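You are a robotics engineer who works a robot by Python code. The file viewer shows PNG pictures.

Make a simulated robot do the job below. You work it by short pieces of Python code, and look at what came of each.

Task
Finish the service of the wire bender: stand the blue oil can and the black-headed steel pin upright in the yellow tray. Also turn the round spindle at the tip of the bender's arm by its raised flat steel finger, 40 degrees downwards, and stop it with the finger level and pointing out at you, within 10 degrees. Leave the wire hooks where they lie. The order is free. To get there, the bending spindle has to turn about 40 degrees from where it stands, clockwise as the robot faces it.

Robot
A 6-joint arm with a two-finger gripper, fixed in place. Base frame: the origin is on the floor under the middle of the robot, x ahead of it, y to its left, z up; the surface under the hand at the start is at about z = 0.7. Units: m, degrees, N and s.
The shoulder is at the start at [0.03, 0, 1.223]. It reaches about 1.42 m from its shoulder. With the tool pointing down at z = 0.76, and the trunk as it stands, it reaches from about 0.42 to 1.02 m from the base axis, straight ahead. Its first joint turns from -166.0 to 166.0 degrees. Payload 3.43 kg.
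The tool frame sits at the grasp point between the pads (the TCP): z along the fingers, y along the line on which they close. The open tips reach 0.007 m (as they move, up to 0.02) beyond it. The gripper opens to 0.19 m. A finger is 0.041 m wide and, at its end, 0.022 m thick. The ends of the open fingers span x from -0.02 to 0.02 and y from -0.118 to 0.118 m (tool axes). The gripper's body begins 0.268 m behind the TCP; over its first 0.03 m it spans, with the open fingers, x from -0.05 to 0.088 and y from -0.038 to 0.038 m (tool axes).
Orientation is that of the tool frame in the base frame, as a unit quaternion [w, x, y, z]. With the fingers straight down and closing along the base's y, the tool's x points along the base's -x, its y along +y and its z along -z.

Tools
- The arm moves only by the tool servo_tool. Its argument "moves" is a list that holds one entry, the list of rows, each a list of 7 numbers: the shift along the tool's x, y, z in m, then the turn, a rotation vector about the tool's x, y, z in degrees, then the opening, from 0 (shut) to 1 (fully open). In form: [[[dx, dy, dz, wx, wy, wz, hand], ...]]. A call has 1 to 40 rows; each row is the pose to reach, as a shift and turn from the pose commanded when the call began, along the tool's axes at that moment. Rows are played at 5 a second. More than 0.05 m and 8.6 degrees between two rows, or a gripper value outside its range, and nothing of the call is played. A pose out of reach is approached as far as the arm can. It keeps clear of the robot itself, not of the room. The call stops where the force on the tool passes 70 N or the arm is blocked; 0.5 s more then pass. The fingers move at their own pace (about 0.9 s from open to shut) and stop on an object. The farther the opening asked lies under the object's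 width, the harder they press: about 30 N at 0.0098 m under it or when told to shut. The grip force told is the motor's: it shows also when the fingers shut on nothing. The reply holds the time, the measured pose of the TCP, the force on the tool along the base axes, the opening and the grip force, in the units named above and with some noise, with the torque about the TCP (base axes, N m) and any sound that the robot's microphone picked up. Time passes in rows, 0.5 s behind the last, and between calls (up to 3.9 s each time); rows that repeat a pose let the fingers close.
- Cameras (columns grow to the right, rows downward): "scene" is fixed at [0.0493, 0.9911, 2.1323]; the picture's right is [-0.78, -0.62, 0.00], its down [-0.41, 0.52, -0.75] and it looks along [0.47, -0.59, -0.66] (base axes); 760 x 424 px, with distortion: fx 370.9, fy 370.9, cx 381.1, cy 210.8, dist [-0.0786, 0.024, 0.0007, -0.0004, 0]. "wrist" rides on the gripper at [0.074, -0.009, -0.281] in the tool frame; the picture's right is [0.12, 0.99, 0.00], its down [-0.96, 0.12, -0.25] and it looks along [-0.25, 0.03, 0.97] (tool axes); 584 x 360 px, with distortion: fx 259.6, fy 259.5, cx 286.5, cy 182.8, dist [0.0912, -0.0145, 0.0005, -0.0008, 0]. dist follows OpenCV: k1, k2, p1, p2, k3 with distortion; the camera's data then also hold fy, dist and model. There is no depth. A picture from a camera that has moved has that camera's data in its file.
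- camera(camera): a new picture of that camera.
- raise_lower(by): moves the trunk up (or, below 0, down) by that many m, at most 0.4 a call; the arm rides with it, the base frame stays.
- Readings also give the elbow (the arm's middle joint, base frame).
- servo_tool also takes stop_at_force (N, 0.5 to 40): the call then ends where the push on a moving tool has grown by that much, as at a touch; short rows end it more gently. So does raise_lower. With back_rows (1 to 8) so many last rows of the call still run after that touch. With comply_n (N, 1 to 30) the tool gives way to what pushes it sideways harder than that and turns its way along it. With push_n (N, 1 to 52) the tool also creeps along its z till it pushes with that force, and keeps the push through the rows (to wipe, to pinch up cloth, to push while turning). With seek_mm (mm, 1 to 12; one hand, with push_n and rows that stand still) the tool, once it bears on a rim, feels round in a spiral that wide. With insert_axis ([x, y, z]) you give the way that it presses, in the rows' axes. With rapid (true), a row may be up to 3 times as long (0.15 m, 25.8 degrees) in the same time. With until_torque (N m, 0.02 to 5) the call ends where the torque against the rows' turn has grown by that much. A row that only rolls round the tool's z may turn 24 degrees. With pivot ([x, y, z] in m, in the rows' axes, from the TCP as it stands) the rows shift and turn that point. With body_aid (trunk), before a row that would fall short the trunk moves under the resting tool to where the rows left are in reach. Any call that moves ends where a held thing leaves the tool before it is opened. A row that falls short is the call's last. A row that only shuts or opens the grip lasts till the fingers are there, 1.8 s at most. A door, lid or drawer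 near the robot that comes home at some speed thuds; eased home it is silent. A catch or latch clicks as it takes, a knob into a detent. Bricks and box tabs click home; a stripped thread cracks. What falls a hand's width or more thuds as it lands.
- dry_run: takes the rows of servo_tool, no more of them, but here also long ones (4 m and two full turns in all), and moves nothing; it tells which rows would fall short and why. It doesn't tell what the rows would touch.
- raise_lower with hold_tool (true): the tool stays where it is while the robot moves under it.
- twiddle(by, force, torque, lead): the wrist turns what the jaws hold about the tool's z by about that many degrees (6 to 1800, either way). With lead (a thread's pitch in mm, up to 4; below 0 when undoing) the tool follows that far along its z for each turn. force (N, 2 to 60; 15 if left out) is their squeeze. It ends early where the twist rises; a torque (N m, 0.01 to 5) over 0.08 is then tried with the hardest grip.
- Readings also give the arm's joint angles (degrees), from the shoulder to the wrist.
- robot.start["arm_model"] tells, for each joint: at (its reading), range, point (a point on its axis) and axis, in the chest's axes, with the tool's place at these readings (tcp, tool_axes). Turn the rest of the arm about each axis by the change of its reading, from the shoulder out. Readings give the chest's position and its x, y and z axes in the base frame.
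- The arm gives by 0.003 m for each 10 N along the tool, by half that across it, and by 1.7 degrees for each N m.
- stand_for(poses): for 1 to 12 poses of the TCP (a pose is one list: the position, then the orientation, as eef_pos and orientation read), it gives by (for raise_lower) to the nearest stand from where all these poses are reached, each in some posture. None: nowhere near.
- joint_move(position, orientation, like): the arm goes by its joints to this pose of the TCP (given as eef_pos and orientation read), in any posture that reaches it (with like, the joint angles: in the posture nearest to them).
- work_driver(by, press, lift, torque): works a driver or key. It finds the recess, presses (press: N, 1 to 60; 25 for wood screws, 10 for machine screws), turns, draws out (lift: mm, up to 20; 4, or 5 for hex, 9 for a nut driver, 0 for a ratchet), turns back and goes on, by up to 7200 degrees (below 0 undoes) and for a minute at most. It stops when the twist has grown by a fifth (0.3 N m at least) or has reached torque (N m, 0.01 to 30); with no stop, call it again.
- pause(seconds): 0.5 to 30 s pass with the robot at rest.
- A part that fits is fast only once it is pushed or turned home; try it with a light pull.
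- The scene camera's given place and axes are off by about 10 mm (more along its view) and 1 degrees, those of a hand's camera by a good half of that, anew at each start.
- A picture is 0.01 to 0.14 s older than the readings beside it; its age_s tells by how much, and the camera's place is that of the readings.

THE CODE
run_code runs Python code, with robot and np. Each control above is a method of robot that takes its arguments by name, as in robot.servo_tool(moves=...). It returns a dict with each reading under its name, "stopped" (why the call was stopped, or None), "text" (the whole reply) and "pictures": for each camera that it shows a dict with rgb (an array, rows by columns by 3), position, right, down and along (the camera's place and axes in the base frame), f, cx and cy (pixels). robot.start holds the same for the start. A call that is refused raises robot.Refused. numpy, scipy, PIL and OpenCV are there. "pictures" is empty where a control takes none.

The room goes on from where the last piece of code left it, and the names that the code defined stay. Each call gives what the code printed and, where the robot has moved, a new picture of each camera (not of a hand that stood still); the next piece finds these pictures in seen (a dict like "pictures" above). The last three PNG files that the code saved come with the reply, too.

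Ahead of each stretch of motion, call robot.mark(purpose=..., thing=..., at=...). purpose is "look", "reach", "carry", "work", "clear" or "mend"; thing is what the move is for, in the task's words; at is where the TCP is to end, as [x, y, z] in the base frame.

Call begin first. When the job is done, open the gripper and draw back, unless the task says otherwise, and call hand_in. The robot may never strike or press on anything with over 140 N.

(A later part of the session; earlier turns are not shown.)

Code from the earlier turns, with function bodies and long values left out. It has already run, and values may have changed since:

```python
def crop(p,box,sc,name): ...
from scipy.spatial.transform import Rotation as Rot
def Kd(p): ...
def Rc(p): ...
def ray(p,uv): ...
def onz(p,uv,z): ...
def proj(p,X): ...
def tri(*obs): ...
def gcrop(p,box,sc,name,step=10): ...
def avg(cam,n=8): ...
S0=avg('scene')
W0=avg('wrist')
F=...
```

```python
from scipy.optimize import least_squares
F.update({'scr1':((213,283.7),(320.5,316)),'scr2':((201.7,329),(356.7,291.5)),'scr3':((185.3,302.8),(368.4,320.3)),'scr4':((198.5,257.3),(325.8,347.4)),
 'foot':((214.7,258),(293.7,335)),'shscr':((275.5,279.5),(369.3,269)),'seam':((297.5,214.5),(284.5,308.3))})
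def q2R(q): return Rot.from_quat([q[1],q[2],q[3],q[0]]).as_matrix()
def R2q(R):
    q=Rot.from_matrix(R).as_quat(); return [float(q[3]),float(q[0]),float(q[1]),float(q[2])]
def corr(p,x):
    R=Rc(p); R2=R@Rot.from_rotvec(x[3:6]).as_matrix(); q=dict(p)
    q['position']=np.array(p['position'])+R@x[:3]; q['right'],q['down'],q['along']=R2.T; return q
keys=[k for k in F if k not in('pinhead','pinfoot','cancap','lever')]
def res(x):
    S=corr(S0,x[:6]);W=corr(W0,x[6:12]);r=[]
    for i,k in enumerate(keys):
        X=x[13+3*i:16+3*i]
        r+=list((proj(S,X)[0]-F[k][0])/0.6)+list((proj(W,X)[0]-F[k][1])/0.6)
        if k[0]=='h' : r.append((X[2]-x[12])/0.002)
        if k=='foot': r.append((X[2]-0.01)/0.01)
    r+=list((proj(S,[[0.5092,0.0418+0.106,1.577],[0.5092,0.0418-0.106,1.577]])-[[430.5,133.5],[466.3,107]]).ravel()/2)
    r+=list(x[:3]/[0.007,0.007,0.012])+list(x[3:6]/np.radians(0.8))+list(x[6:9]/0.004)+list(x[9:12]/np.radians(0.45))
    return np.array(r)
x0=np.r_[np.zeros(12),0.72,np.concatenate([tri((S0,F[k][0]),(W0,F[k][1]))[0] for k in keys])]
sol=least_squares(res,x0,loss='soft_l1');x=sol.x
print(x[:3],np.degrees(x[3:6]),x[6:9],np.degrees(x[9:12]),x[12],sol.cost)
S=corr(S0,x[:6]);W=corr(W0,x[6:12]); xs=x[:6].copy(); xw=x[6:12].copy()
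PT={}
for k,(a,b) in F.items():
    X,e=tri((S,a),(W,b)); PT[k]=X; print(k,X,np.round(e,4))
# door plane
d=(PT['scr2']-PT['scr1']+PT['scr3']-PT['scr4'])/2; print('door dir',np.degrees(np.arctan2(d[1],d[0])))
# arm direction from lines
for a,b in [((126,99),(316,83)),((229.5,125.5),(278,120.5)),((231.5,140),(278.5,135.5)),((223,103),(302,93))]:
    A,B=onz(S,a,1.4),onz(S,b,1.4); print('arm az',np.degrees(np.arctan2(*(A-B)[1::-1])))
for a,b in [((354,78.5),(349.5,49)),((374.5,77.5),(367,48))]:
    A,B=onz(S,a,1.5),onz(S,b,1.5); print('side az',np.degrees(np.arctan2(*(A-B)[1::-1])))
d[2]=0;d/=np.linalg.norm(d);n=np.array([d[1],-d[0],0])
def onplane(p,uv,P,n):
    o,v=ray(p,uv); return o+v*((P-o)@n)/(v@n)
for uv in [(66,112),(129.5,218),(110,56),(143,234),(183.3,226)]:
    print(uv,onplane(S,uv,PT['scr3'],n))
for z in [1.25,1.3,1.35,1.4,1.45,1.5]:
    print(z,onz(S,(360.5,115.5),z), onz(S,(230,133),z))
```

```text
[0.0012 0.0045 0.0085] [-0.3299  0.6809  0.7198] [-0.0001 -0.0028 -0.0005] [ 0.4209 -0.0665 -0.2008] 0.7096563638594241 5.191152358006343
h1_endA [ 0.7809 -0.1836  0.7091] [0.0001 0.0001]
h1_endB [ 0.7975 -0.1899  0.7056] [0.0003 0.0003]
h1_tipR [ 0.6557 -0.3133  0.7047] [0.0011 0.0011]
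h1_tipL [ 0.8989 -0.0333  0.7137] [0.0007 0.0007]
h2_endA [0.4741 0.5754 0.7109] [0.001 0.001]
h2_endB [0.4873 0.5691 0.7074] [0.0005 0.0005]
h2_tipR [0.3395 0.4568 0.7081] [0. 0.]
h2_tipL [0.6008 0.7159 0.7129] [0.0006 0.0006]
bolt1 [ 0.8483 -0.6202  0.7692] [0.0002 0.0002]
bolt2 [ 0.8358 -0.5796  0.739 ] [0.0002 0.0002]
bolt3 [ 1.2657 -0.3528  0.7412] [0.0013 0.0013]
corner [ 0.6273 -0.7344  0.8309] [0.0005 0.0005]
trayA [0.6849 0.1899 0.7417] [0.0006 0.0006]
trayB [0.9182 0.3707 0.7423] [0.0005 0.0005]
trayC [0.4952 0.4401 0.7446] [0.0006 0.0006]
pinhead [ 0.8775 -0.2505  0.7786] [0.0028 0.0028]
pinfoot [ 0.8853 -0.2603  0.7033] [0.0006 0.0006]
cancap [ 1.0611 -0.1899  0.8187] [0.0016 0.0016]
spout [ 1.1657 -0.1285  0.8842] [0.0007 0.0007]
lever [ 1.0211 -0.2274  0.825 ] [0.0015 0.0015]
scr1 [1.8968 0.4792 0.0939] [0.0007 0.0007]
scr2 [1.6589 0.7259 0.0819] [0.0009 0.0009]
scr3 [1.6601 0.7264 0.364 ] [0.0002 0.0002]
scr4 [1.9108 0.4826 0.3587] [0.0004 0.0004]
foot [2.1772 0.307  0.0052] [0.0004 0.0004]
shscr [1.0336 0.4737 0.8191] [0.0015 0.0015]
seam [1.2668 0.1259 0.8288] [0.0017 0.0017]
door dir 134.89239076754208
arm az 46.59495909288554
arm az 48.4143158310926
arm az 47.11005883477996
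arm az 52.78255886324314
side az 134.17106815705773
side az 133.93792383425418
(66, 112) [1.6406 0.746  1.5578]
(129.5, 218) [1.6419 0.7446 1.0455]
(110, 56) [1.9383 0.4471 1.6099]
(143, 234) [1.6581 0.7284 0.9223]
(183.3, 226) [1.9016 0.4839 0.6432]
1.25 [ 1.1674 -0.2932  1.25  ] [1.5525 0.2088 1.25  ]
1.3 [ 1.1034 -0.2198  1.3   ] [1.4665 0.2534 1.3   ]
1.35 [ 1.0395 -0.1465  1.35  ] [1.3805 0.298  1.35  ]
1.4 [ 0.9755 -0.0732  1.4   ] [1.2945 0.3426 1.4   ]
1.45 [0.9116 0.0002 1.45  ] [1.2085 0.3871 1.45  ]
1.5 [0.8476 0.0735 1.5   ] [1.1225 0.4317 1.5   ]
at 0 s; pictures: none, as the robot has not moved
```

```python
from scipy.spatial.transform import Slerp
from scipy.interpolate import CubicSpline, PchipInterpolator
AM=robot.start['arm_model']
def fk(q,chest=np.array([0.0009,-0.0003,1.2206])):
    T=np.eye(4);pts=[]
    for i in range(7):
        P=np.array(AM['point'][i]);pts.append(T[:3,:3]@P+T[:3,3]+chest)
        ax=np.array(AM['axis'][i])
        if np.linalg.norm(ax)<.5: continue
        R=Rot.from_rotvec(ax/np.linalg.norm(ax)*np.radians(q[i]-AM['at'][i])).as_matrix()
        M=np.eye(4);M[:3,:3]=R;M[:3,3]=P-R@P;T=T@M
    return T[:3,:3]@AM['tcp']+T[:3,3]+chest, T[:3,:3]@np.array(AM['tool_axes']).T, np.array(pts)
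def ik(p,R,q0,chest=np.array([0.0009,-0.0003,1.2206])):
    def r(q):
        a,B,_=fk(q,chest); return np.r_[(a-p)*100,Rot.from_matrix(B.T@R).as_rotvec()*30,(q-q0)*1e-4]
    s=least_squares(r,np.array(q0,float)); return s.x,s.cost
last=robot.start
cur={'p':np.array(last['eef_pos']),'R':q2R(last['orientation']),'g':1.0}
def rows_from(poses):
    out=[]
    for p,R,g in poses:
        out.append([*map(float,cur['R'].T@(p-cur['p'])),*map(float,np.degrees(Rot.from_matrix(cur['R'].T@R).as_rotvec())),float(np.clip(g,0,1))])
    return out
def plan(wps,vs=0.042,ws=7.5,ease=True):
    # smooth path through waypoints (p,R,g), from the present pose
    P=[cur['p']]+[np.array(w[0],float) for w in wps];Rs=[cur['R']]+[w[1] for w in wps];G=[cur['g']]+[w[2] for w in wps]
    L=[0]
    for i in range(1,len(P)):
        L.append(L[-1]+max(np.linalg.norm(P[i]-P[i-1])/vs,np.degrees(Rot.from_matrix(Rs[i-1].T@Rs[i]).magnitude())/ws,1e-3))
    L=np.array(L);fp=PchipInterpolator(L,np.array(P));fr=Slerp(L,Rot.from_matrix(np.array(Rs)))
    t=np.linspace(0,L[-1],600);pp=fp(t);rr=fr(t)
    ds=np.maximum(np.linalg.norm(np.diff(pp,axis=0),axis=1)/vs,np.degrees((rr[:-1].inv()*rr[1:]).magnitude())/ws)+1e-9
    s=np.r_[0,np.cumsum(ds)]
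    if ease and s[-1]>2.4:
        n=int(np.ceil(s[-1]-2.2)); w=np.r_[0.4,0.75,np.ones(n),0.7,0.35]
    else: w=np.ones(max(1,int(np.ceil(s[-1]))))
    ti=np.clip(np.interp(np.cumsum(w)/w.sum()*s[-1],s,t),0,L[-1])
    return [(fp(a),fr(a).as_matrix(),np.interp(a,L,G)) for a in ti]
def show(r): print({k:r[k] for k in r if k in('stopped','t','eef_pos','orientation','wrist_force','torque','opening','gripper_force','joint angles','chest position')}); 
def go(poses,**kw):
    global last
    r=robot.servo_tool(moves=[rows_from(poses)],**kw); last=r
    if r['stopped'] is None and not any(k in kw for k in('comply_n','push_n')):
        cur['p'],cur['R']=np.array(poses[-1][0]),poses[-1][1]
    else:
        cur['p'],cur['R']=np.array(r['eef_pos']),q2R(r['orientation'])
    cur['g']=poses[-1][2]
    print(r['text']); return r
def preview(poses,step=3):
    q=np.array(last['joint angles'],float);ch=np.array(last['chest position'])
    for i,(p,R,g) in enumerate(poses):
        q,c=ik(p,R,q,ch)
        if i%step==0 or i==len(poses)-1: print(i,p,np.round(q),round(c,3),'elbow',fk(q,ch)[2][3],'wrist',fk(q,ch)[2][5])
    print(robot.dry_run(moves=[rows_from(poses)])['text'])
az=np.radians(45)
Zv=np.array([0,0,1.]); A=np.array([np.sin(az),-np.cos(az),0]); U0=np.array([-np.cos(az),-np.sin(az),0])
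def Rfing(th):
    u=U0*np.cos(np.radians(th))+Zv*np.sin(np.radians(th)); return np.array([-u,np.cross(A,-u),A]).T
R1=Slerp([0,1],Rot.from_matrix([cur['R'],Rfing(40)]))(0.85).as_matrix()
pl=plan([([0.73,-0.03,1.49],R1,0.6)])
preview(pl); print(R1)
```

```text
0 [0.5154 0.0398 1.5746] [ -5.   4.  -0.  64.  -0. 110.   7.] 0.0 elbow [0.1175 0.007  1.7872] wrist [0.4983 0.0393 1.9893]
3 [0.5582 0.0259 1.5578] [-5. -5. -0. 80. -3. 87. 19.] 0.0 elbow [ 0.0251 -0.0008  1.7939] wrist [0.4262 0.0361 1.9511]
6 [0.6048 0.0107 1.5394] [-10. -13.  -0.  97. -14.  62.  41.] 0.0 elbow [-0.0517 -0.0148  1.7878] wrist [0.3653 0.059  1.8748]
9 [ 0.6515 -0.0045  1.521 ] [-19. -15.  -0. 113. -44.  45.  83.] 0.0 elbow [-0.0711 -0.0346  1.7838] wrist [0.3383 0.1038 1.7708]
12 [ 0.6981 -0.0196  1.5026] [-26.  -9.  -0. 124. -83.  50. 138.] 0.0 elbow [-0.0101 -0.0204  1.7921] wrist [0.3559 0.1618 1.6515]
15 [ 0.73 -0.03  1.49] [-29.   0.  -0. 127. -97.  63. 166.] 0.0 elbow [0.0726 0.0233 1.7919] wrist [0.3961 0.2035 1.5689]
every row is in reach
[[ 0.2486  0.5393  0.8046]
 [ 0.6098  0.5582 -0.5626]
 [-0.7525  0.6306 -0.1901]]
at 0 s; pictures: scene, wrist
```

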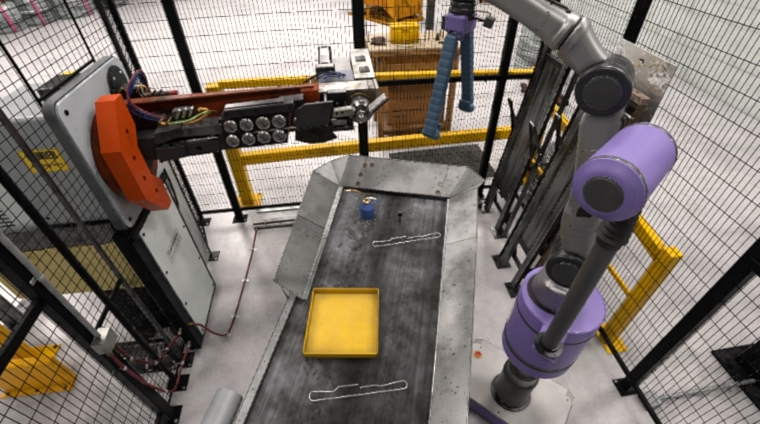

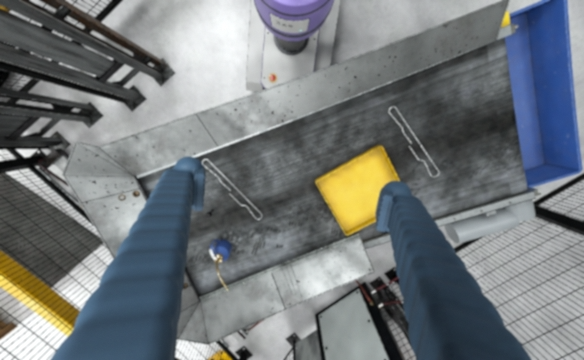

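```python
def Rfing(th):
    u=U0*np.cos(np.radians(th))+Zv*np.sin(np.radians(th)); return np.array([u,np.cross(A,u),A]).T
R1=Slerp([0,1],Rot.from_matrix([cur['R'],Rfing(40)]))(0.85).as_matrix()
pl=plan([([0.73,-0.03,1.49],R1,0.6),([0.88,-0.13,1.42],Rfing(40),0.4),([0.98,-0.23,1.42],Rfing(40),0.4),([0.96,-0.25,1.34],Rfing(0),0.4)])
preview(pl); print(R1)
```

```text
0 [0.5113 0.0417 1.5769] [ -7.   6.  -0.  61.  -3. 113.   4.] 0.0 elbow [0.1338 0.0125 1.7843] wrist [0.5103 0.0593 1.9916]
3 [0.5353 0.0373 1.5703] [-20.   8.  -0.  63. -20. 111.  -1.] 0.0 elbow [0.1442 0.0401 1.781 ] wrist [0.514  0.1715 1.9624]
6 [0.5782 0.0252 1.554 ] [-29.   9.   0.  73. -37. 105.  -5.] 0.0 elbow [0.1444 0.063  1.7788] wrist [0.5109 0.2664 1.8849]
9 [0.634  0.0067 1.5308] [-34.   9.   0.  87. -53.  95.  -6.] 0.0 elbow [0.1441 0.0765 1.7772] wrist [0.5024 0.3183 1.7713]
12 [ 0.6982 -0.0172  1.5035] [-34.  11.   0. 103. -72.  85.  -2.] 0.0 elbow [0.1553 0.0856 1.7734] wrist [0.4935 0.3181 1.6374]
15 [ 0.7812 -0.0583  1.4608] [-28.  16.   0. 115. -92.  77.   6.] 0.0 elbow [0.2072 0.0939 1.7576] wrist [0.5207 0.2608 1.5112]
18 [ 0.875  -0.1259  1.4202] [ -17.   24.    0.  117. -112.   73.   14.] 0.0 elbow [0.2887 0.0789 1.7261] wrist [0.5833 0.1693 1.4229]
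21 [ 0.9649 -0.2102  1.42  ] [  -7.   29.    0.  107. -119.   65.   13.] 0.0 elbow [0.3437 0.0404 1.6986] wrist [0.6715 0.0833 1.42  ]
24 [ 0.9783 -0.2434  1.4012] [  -4.   31.    0.  106. -122.   64.   33.] 0.0 elbow [0.3618 0.0251 1.6873] wrist [0.6849 0.0501 1.4011]
27 [ 0.9636 -0.2499  1.3482] [  -4.   34.    0.  111. -125.   67.   59.] 0.0 elbow [0.3835 0.0238 1.6712] wrist [0.6702 0.0436 1.3482]
28 [ 0.96 -0.25  1.34] [  -4.   34.    0.  111. -126.   68.   63.] 0.0 elbow [0.3865 0.0241 1.6688] wrist [0.6666 0.0435 1.34  ]
every row is in reach
[[-0.6329 -0.5171  0.5762]
 [-0.5869 -0.165  -0.7927]
 [ 0.5049 -0.8399 -0.1991]]
at 0 s; pictures: scene, wrist
```

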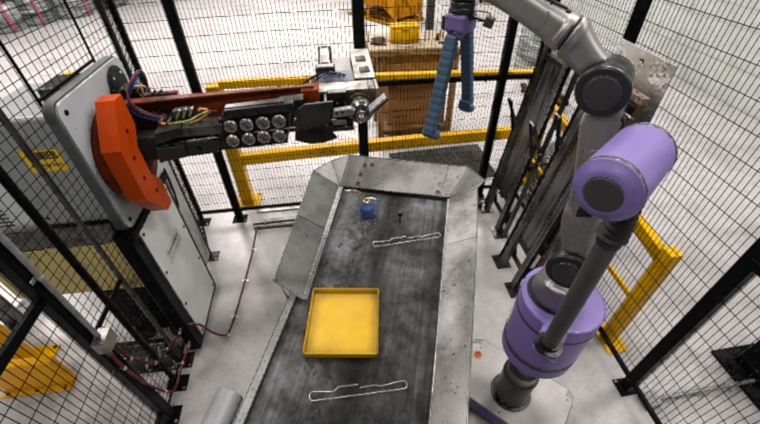

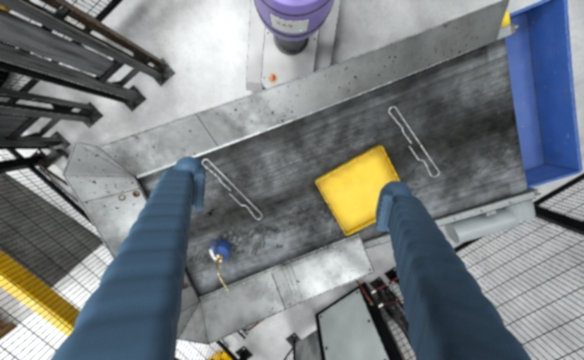

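```python
robot.mark(purpose='reach',thing="the spindle's flat steel finger",at=[0.74,-0.04,1.485])
r=go(plan([([0.74,-0.04,1.485],R1,0.7)]))
W1=avg('wrist');S1=avg('scene')
gcrop(W1,(0,0,584,360),2.5,'a.png',20)
gcrop(W1,(220,130,360,290),7,'b.png',10)
```

```text
t: 4.5
eef_pos: [0.7378, -0.0407, 1.4857]
orientation: [0.028, -0.428, 0.645, -0.633]
wrist_force: [0.0, -0.3, 0.1]
torque: [0.02, -0.01, 0.02]
opening: 0.1329
gripper_force: 0.1
joint angles: [-31.6, 12.4, 0.0, 111.0, -82.8, 80.0, 1.1]
elbow: [0.1727, 0.088, 1.7716]
joints allow a turn about the tool's z of: [170.0, -170.0]
trunk travel left (down, up): [-0.2, 0.24]
chest position: [0.0009, -0.0003, 1.2206]
chest axes: [[1.0, 0.0001, -0.0004], [-0.0001, 1.0, 0.0001], [0.0004, -0.0001, 1.0]]
at 4 s; pictures: scene, wrist, a.png, b.png
```

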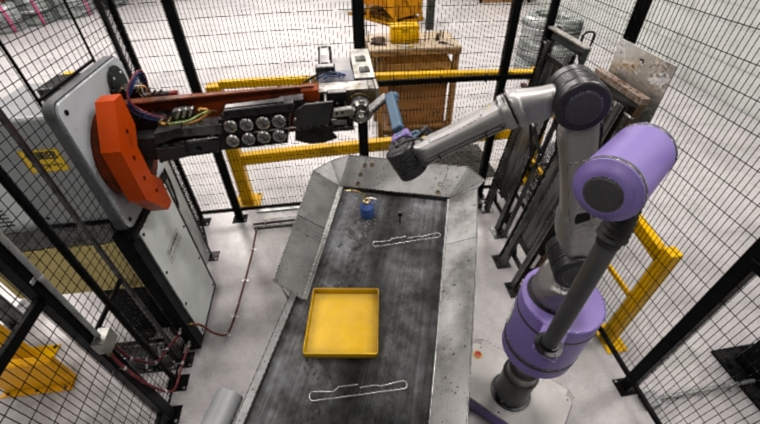

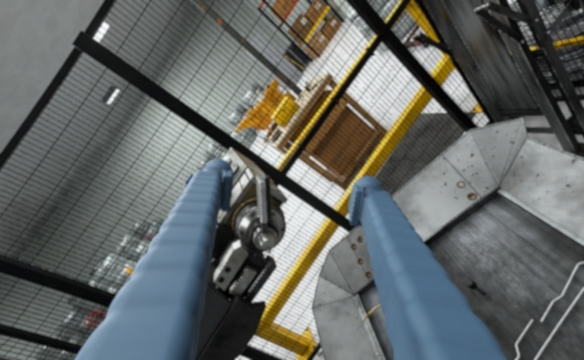

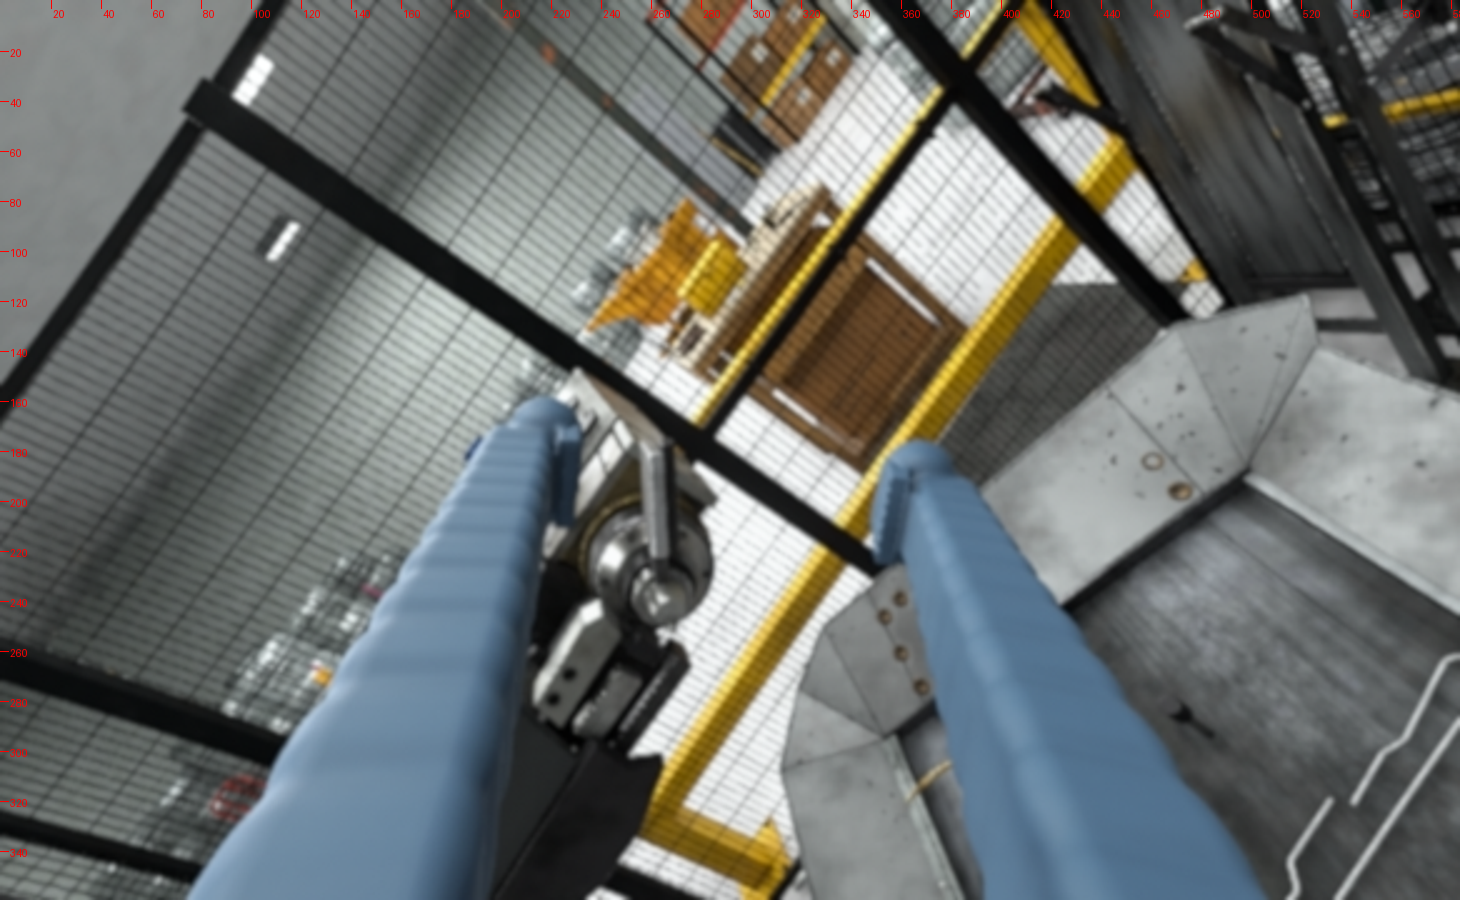

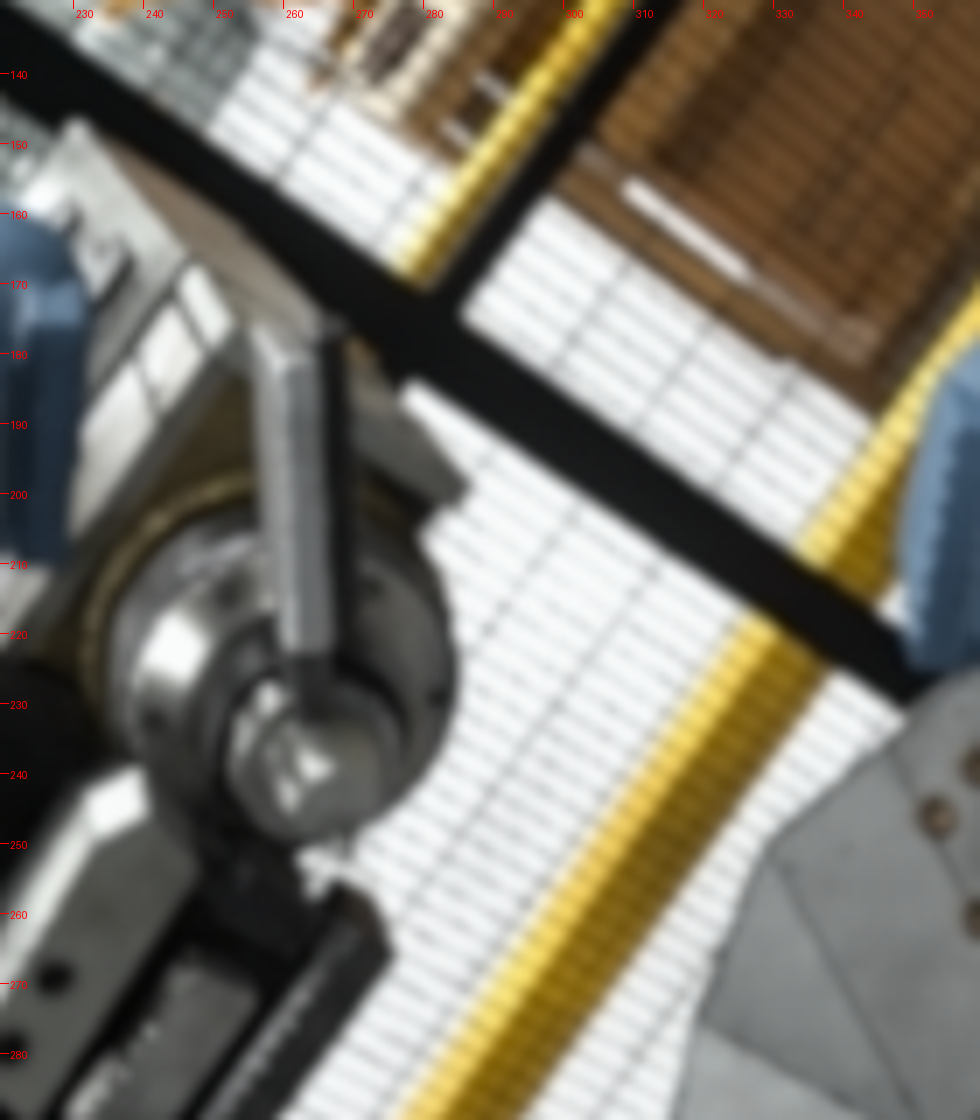

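```python
gcrop(W1,(430,100,584,360),4.5,'a.png',10)
gcrop(W1,(195,140,395,340),5.5,'b.png',10)
gcrop(S1,(325,75,425,150),11,'c.png',5)
```

```text
at 4 s; pictures: a.png, b.png, c.png
```

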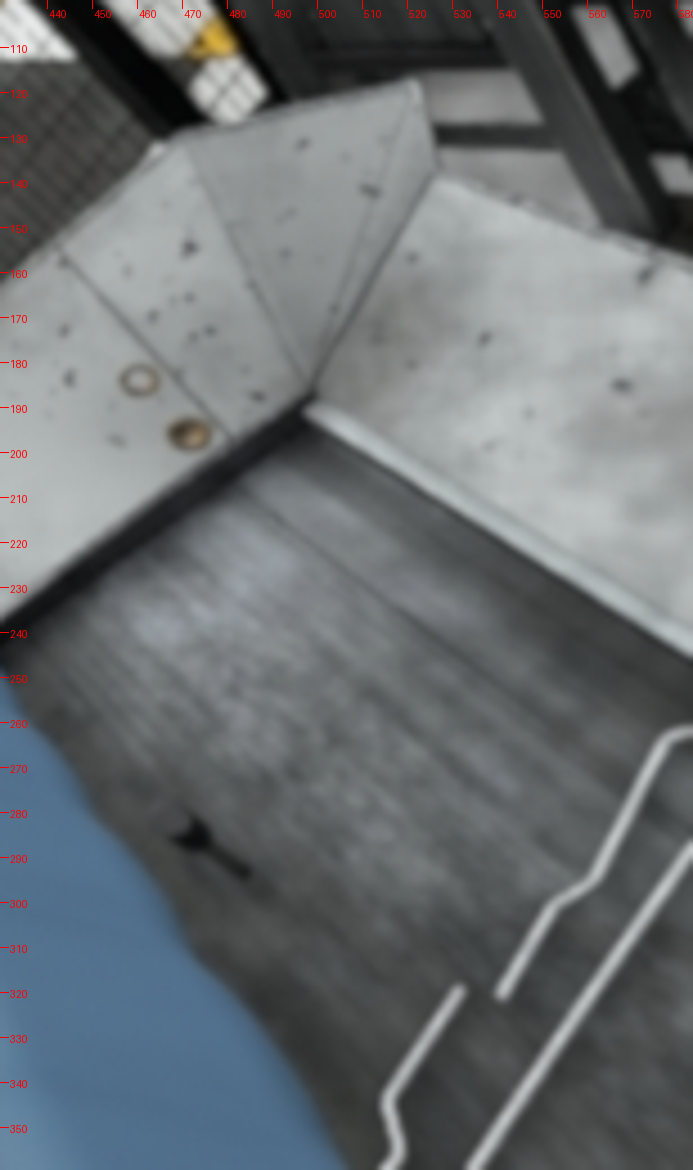

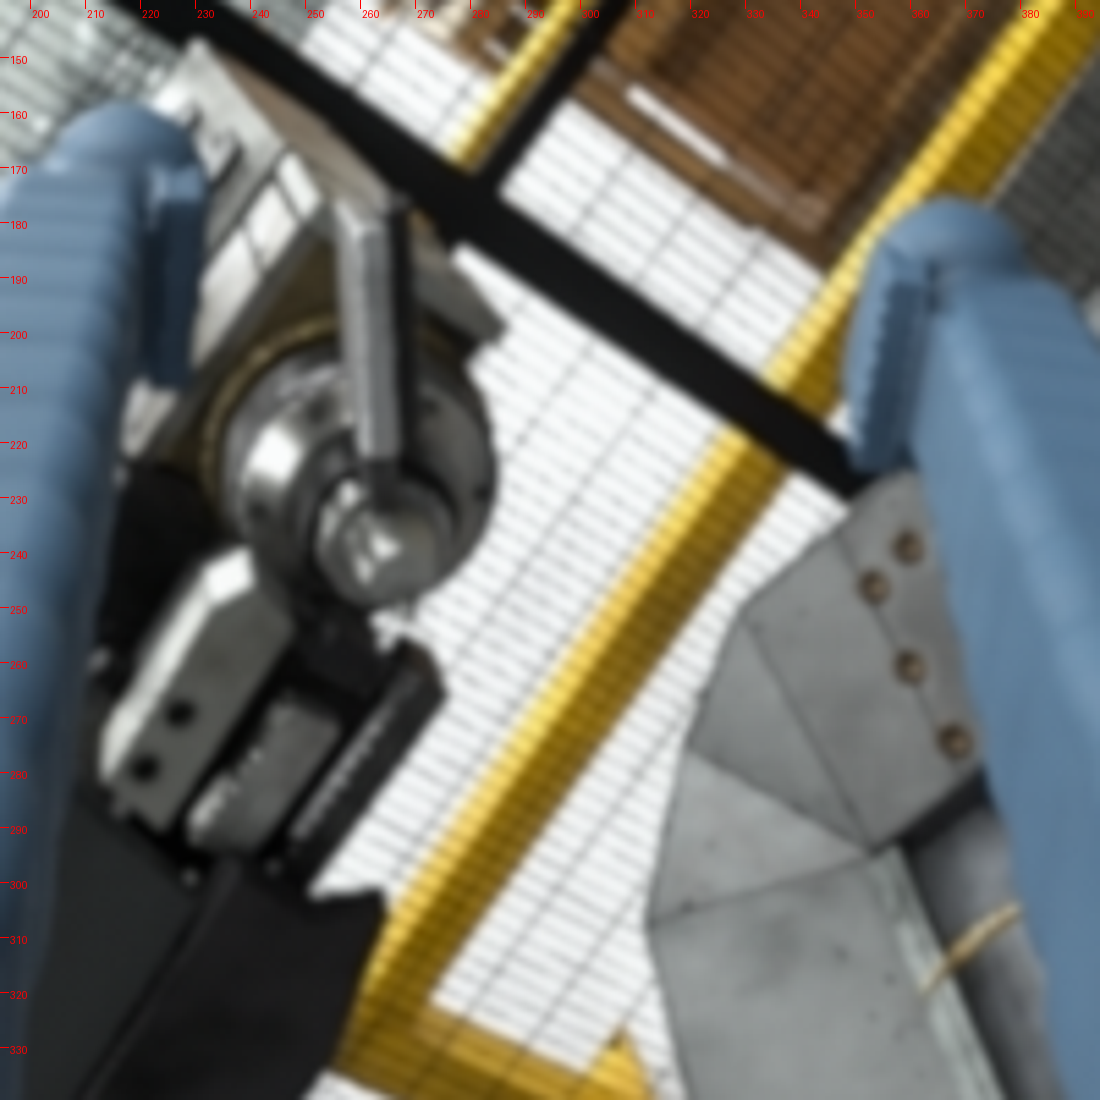

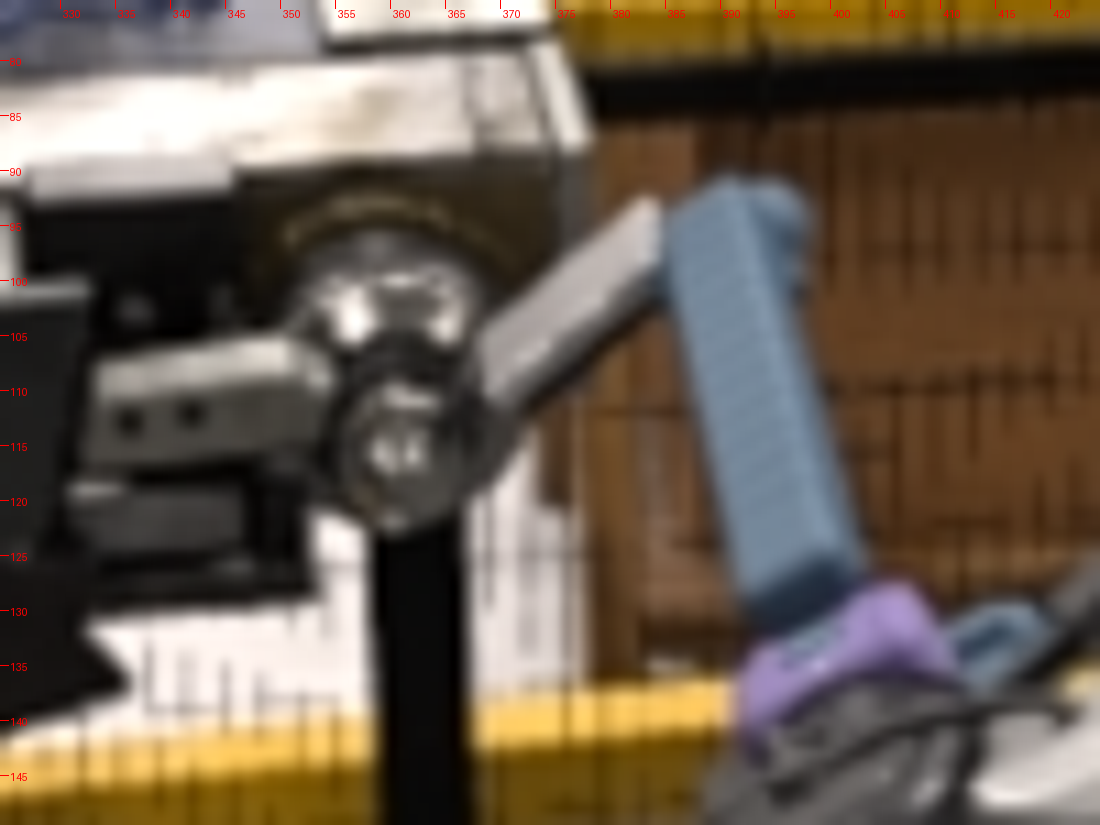

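```python
V={'S':S0,'W0':W0,'W1':W1}
O={k:{'S':a,'W0':b} for k,(a,b) in F.items() if k not in('cancap','lever')}
def add(v,d):
    for k,uv in d.items(): O.setdefault(k,{})[v]=uv
add('W1',{'bolt1':(460.5,184),'bolt2':(471.5,196),'bolt3':(368.2,274.5),'corner':(522,117),'h1_endA':(540.5,321),'h1_endB':(531.8,318.5),'pinfoot':(484.5,293.7),'spout':(362,320.5),
 'b4':(359.8,261),'b5':(353.5,246.3),'b6':(359.7,239.2),'hole1':(227.2,269),'hole2':(220.8,279),'hub':(264.7,239.7),'boxc':(230.5,146.5),'ftipB':(255.5,176.5),'ftipF':(264.3,179),'boxc2':(254,176.5),'c5':(312.3,307.3)})
add('S',{'b4':(360.2,174),'b5':(364.3,164.7),'b6':(371.5,164.5),'hole1':(341.9,112),'hole2':(336.2,112.8),'hub':(361,115.8),'boxc':(367.3,48),'ftipB':(383.7,92.2),'ftipF':(386,96.5),'boxc2':(378.3,87.5),'c5':(312.5,170.5)})
del O['pinhead']
flat=['h1_endA','h1_endB','h1_tipR','h1_tipL','h2_endA','h2_endB','h2_tipR','h2_tipL']
def bundle(verbose=True):
    global C,PT,xs,xw,zb
    keys=[k for k in O if len(O[k])>1]; wv=[v for v in V if v!='S']; n0=13+6*len(wv)
    def cams(x):
        c={'S':corr(V['S'],x[:6])}
        for j,v in enumerate(wv): c[v]=corr(V[v],x[6:12]+x[13+6*j:19+6*j])
        return c
    def res(x):
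        c=cams(x);r=[];X=x[n0:].reshape(-1,3)
        for v in V:
            idx=[i for i,k in enumerate(keys) if v in O[k]]
            if idx: r+=list(((proj(c[v],X[idx])-np.array([O[keys[i]][v] for i in idx]))/0.6).ravel())
        for i,k in enumerate(keys):
            if k in flat: r.append((X[i,2]-x[12])/0.002)
            if k=='foot': r.append((X[i,2]-0.01)/0.01)
        r+=list((proj(c['S'],[[0.5092,0.0418+0.106,1.577],[0.5092,0.0418-0.106,1.577]])-[[430.5,133.5],[466.3,107]]).ravel()/2)
        r+=list(x[:3]/[0.007,0.007,0.012])+list(x[3:6]/np.radians(0.8))+list(x[6:9]/0.004)+list(x[9:12]/np.radians(0.45))
        for j in range(len(wv)): r+=list(x[13+6*j:16+6*j]/0.0008)+list(x[16+6*j:19+6*j]/np.radians(0.12))
        return np.array(r)
    x0=np.r_[xs,xw,0.71,np.zeros(6*len(wv)),np.concatenate([tri(*[(V[v],uv) for v,uv in O[k].items()])[0] for k in keys])]
    s=least_squares(res,x0,loss='soft_l1',x_scale=0.01);x=s.x
    C=cams(x);xs=x[:6].copy();xw=x[6:12].copy();zb=x[12]
    print(x[:3],np.degrees(x[3:6]),x[6:9],np.degrees(x[9:12]),'zb',zb,'cost',s.cost)
    cov=np.linalg.inv(s.jac.T@s.jac);sd=np.sqrt(np.diag(cov))
    PT={k:x[n0+3*i:n0+3*i+3] for i,k in enumerate(keys)}
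    for i,k in enumerate(keys):
        if verbose is True or k in verbose: print(k,PT[k],'sd',np.round(sd[n0+3*i:n0+3*i+3]*1e3,1),{v:round(float(np.linalg.norm(proj(C[v],PT[k])[0]-uv)),1) for v,uv in O[k].items()})
bundle()
B=np.array([U0,Zv,A])
for k in ['hole1','hole2','ftipB','ftipF','boxc','boxc2']: print(k,B@(PT[k]-PT['hub']))
```

```text
[-0.0018  0.0084  0.0092] [-0.1356  0.8053  1.0099] [-0.0005 -0.0059  0.0001] [ 0.1375 -0.1439  0.121 ] zb 0.708182482466921 cost 11.09860885217609
h1_endA [ 0.783  -0.1876  0.7082] sd [5.  4.9 8.1] {'S': 0.1, 'W0': 0.3, 'W1': 0.1}
h1_endB [ 0.7977 -0.193   0.708 ] sd [5.1 4.9 8.1] {'S': 0.4, 'W0': 0.2, 'W1': 0.2}
h1_tipR [ 0.6551 -0.3135  0.708 ] sd [5.4 6.3 8.1] {'S': 0.3, 'W0': 0.2}
h1_tipL [ 0.9032 -0.038   0.7086] sd [6.3 4.9 8.1] {'S': 0.4, 'W0': 0.3}
h2_endA [0.4789 0.575  0.7083] sd [5.  6.4 8.1] {'S': 0.2, 'W0': 0.3}
h2_endB [0.4918 0.5685 0.7077] sd [5.  6.4 8.1] {'S': 0.2, 'W0': 0.2}
h2_tipR [0.3435 0.457  0.7078] sd [4.6 6.2 8.1] {'S': 0.2, 'W0': 0.2}
h2_tipL [0.6069 0.7151 0.7089] sd [5.7 7.  8.2] {'S': 0.3, 'W0': 0.4}
bolt1 [ 0.8465 -0.6227  0.7703] sd [ 6.9  9.6 11.8] {'S': 0.1, 'W0': 0.2, 'W1': 0.1}
bolt2 [ 0.8351 -0.5827  0.7387] sd [ 6.8  9.2 12.1] {'S': 0.1, 'W0': 0.2, 'W1': 0.1}
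bolt3 [ 1.2652 -0.3577  0.7441] sd [11.   6.8 11.8] {'S': 0.3, 'W0': 0.4, 'W1': 0.2}
corner [ 0.6204 -0.7251  0.8443] sd [ 5.4 10.4 11.9] {'S': 0.7, 'W0': 0.5, 'W1': 0.4}
trayA [0.6877 0.188  0.7409] sd [5.3 4.6 9.1] {'S': 0.2, 'W0': 0.2}
trayB [0.9222 0.3678 0.742 ] sd [6.7 4.6 8.9] {'S': 0.1, 'W0': 0.1}
trayC [0.4991 0.4394 0.7429] sd [4.7 5.6 8.7] {'S': 0.1, 'W0': 0.1}
pinfoot [ 0.8844 -0.2622  0.7041] sd [ 6.6  5.9 11.5] {'S': 0.2, 'W0': 0.4, 'W1': 0.2}
spout [ 1.1669 -0.1321  0.8832] sd [9.  4.4 9.6] {'S': 0.5, 'W0': 0.4, 'W1': 0.4}
scr1 [1.9039 0.4709 0.0981] sd [18.3  6.6 18. ] {'S': 0.1, 'W0': 0.1}
scr2 [1.6674 0.7188 0.0849] sd [15.8  7.7 17.2] {'S': 0.1, 'W0': 0.1}
scr3 [1.6676 0.7196 0.3669] sd [14.4  6.9 13.4] {'S': 0.1, 'W0': 0.1}
scr4 [1.9177 0.4743 0.3621] sd [16.9  6.  14.2] {'S': 0.0, 'W0': 0.0}
foot [2.1842 0.297  0.0101] sd [14.   7.   9.5] {'S': 0.0, 'W0': 0.0}
shscr [1.0382 0.4702 0.8189] sd [7.4 4.7 8.3] {'S': 0.3, 'W0': 0.3}
seam [1.2702 0.1209 0.83  ] sd [9.3 3.8 9.2] {'S': 0.4, 'W0': 0.3}
b4 [ 1.2841 -0.4061  0.7771] sd [15.7 12.7 16.8] {'W1': 0.1, 'S': 0.1}
b5 [ 1.2966 -0.4639  0.8084] sd [17.8 15.5 18.1] {'W1': 0.0, 'S': 0.0}
b6 [ 1.2558 -0.4841  0.8161] sd [18.1 17.  19.1] {'W1': 0.0, 'S': 0.0}
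hole1 [ 1.0454 -0.0404  1.4113] sd [7.9 4.1 4.2] {'W1': 0.1, 'S': 0.3}
hole2 [ 1.0622 -0.0235  1.4099] sd [7.8 3.8 4.1] {'W1': 0.1, 'S': 0.3}
hub [ 1.0084 -0.1175  1.3704] sd [9.  6.  5.4] {'W1': 0.2, 'S': 0.4}
boxc [ 1.3229 -0.5605  1.4895] sd [16.3 15.3  5.7] {'W1': 0.5, 'S': 0.7}
ftipB [ 0.9511 -0.2037  1.4634] sd [9.9 9.  4.9] {'W1': 0.1, 'S': 0.2}
ftipF [ 0.9363 -0.1992  1.4485] sd [11.  10.2  5.5] {'W1': 0.2, 'S': 0.5}
boxc2 [ 1.0263 -0.2626  1.4441] sd [11.5 10.4  5.3] {'W1': 0.2, 'S': 0.5}
c5 [ 1.4992 -0.2159  0.8205] sd [14.2  7.1 11.8] {'W1': 0.1, 'S': 0.1}
hole1 [-0.0807  0.0408 -0.0284]
hole2 [-0.1045  0.0394 -0.0285]
ftipB [0.1014 0.0929 0.0204]
ftipF [0.1087 0.0781 0.0068]
boxc [0.0908 0.119  0.5356]
boxc2 [0.0899 0.0736 0.1153]
at 4 s; pictures: none, as the robot has not moved
```

```python
def uu(th): return U0*np.cos(np.radians(th))+Zv*np.sin(np.radians(th))
tg=PT['hub']+0.10*uu(40)-0.09*A
robot.mark(purpose='reach',thing="the spindle's flat steel finger",at=list(tg))
r=go(plan([(tg,Rfing(40),0.42)]))
W2=avg('wrist');S2=avg('scene')
gcrop(W2,(0,0,584,360),2.5,'a.png',20)
gcrop(W2,(210,130,370,330),6,'b.png',10)
gcrop(S2,(325,75,425,150),11,'c.png',5)
```

```text
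t: 6.1
eef_pos: [0.8892, -0.1101, 1.4344]
orientation: [-0.03, 0.476, -0.523, 0.706]
wrist_force: [0.1, 0.1, -0.3]
torque: [0.03, 0.04, -0.02]
opening: 0.0802
gripper_force: 0.1
joint angles: [-18.1, 24.1, 0.0, 113.6, -110.3, 72.4, 10.9]
elbow: [0.2897, 0.0831, 1.7233]
joints allow a turn about the tool's z of: [160.0, -180.0]
trunk travel left (down, up): [-0.2, 0.24]
chest position: [0.001, -0.0002, 1.2206]
chest axes: [[1.0, 0.0001, -0.0006], [-0.0001, 1.0, -0.0001], [0.0006, 0.0001, 1.0]]
at 6 s; pictures: scene, wrist, a.png, b.png, c.png
```

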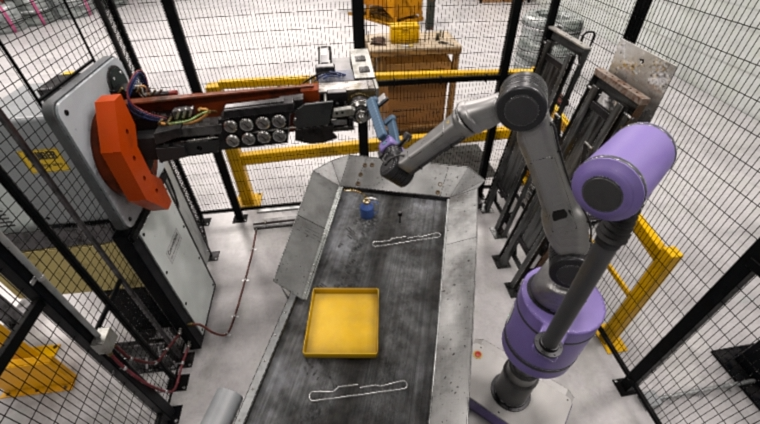

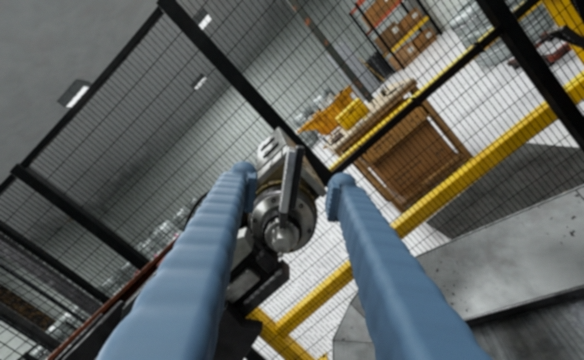

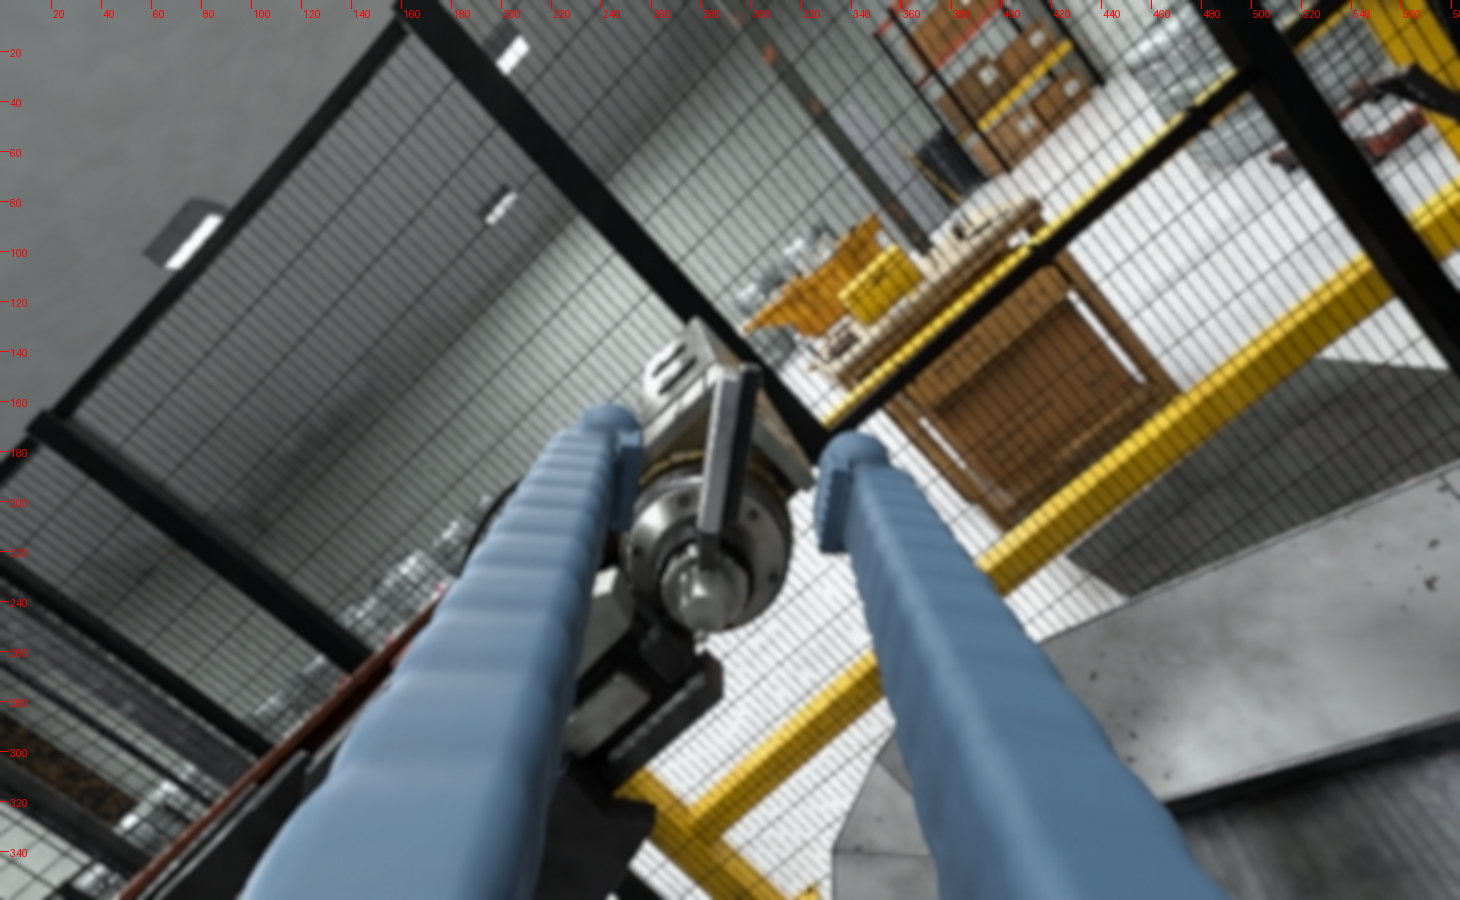

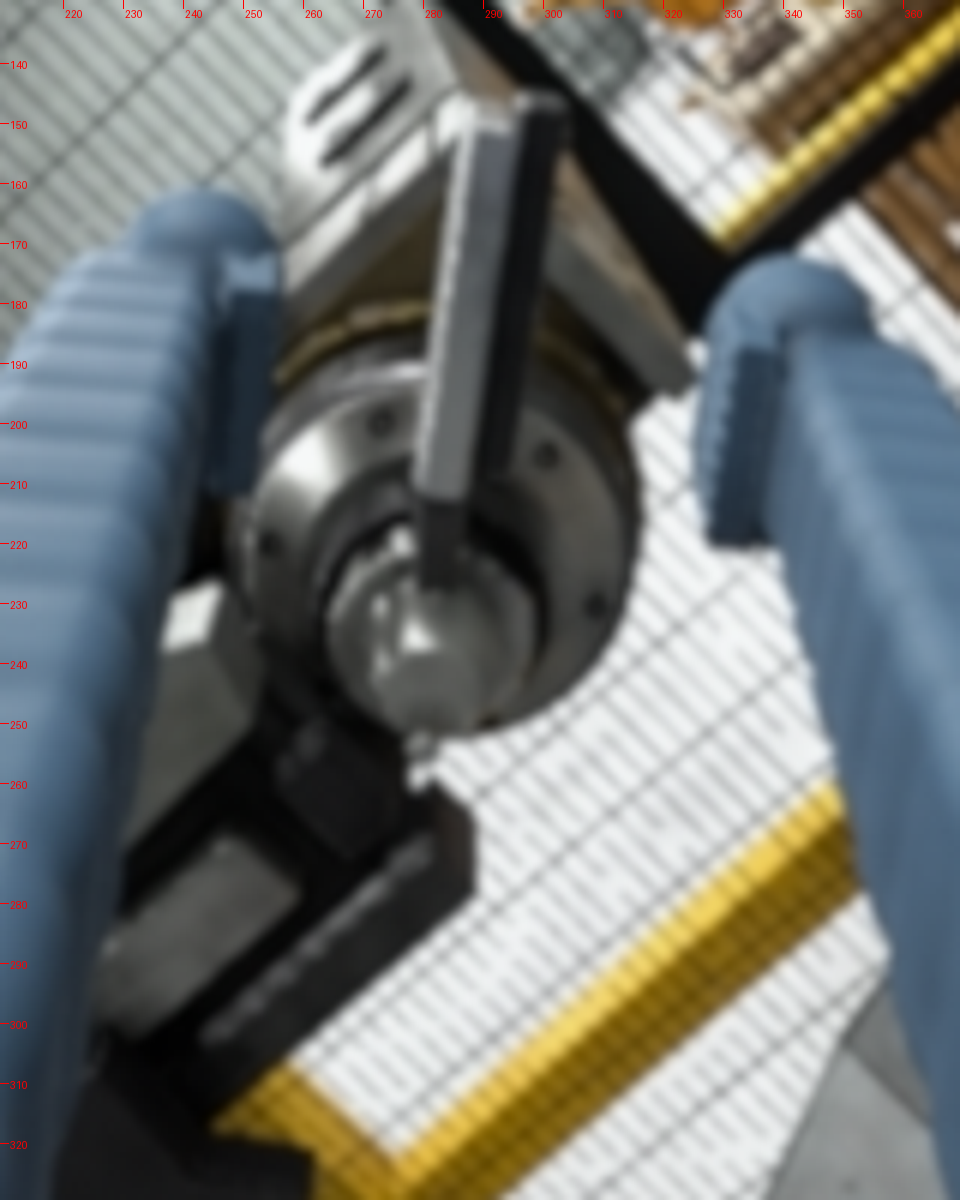

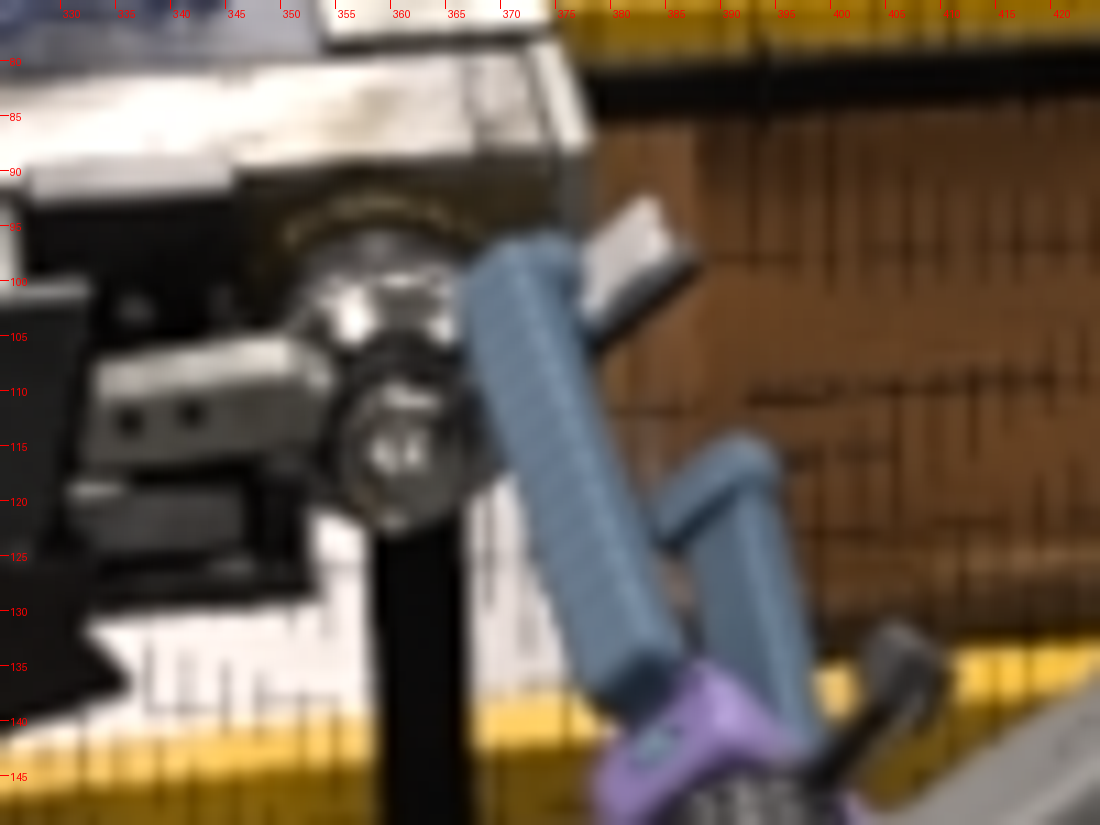

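```python
def gam(p,g=0.6): return ((p['rgb']/255.)**g*255).astype(np.uint8)
W2=avg('wrist',16)
gcrop(gam(W2),(245,120,335,270),8,'a.png',10)
gcrop(gam(W1),(225,140,295,265),10,'b.png',10)
gcrop(gam(S0),(345,80,395,130),20,'c.png',5)
```

```text
at 6 s; pictures: a.png, b.png, c.png
```

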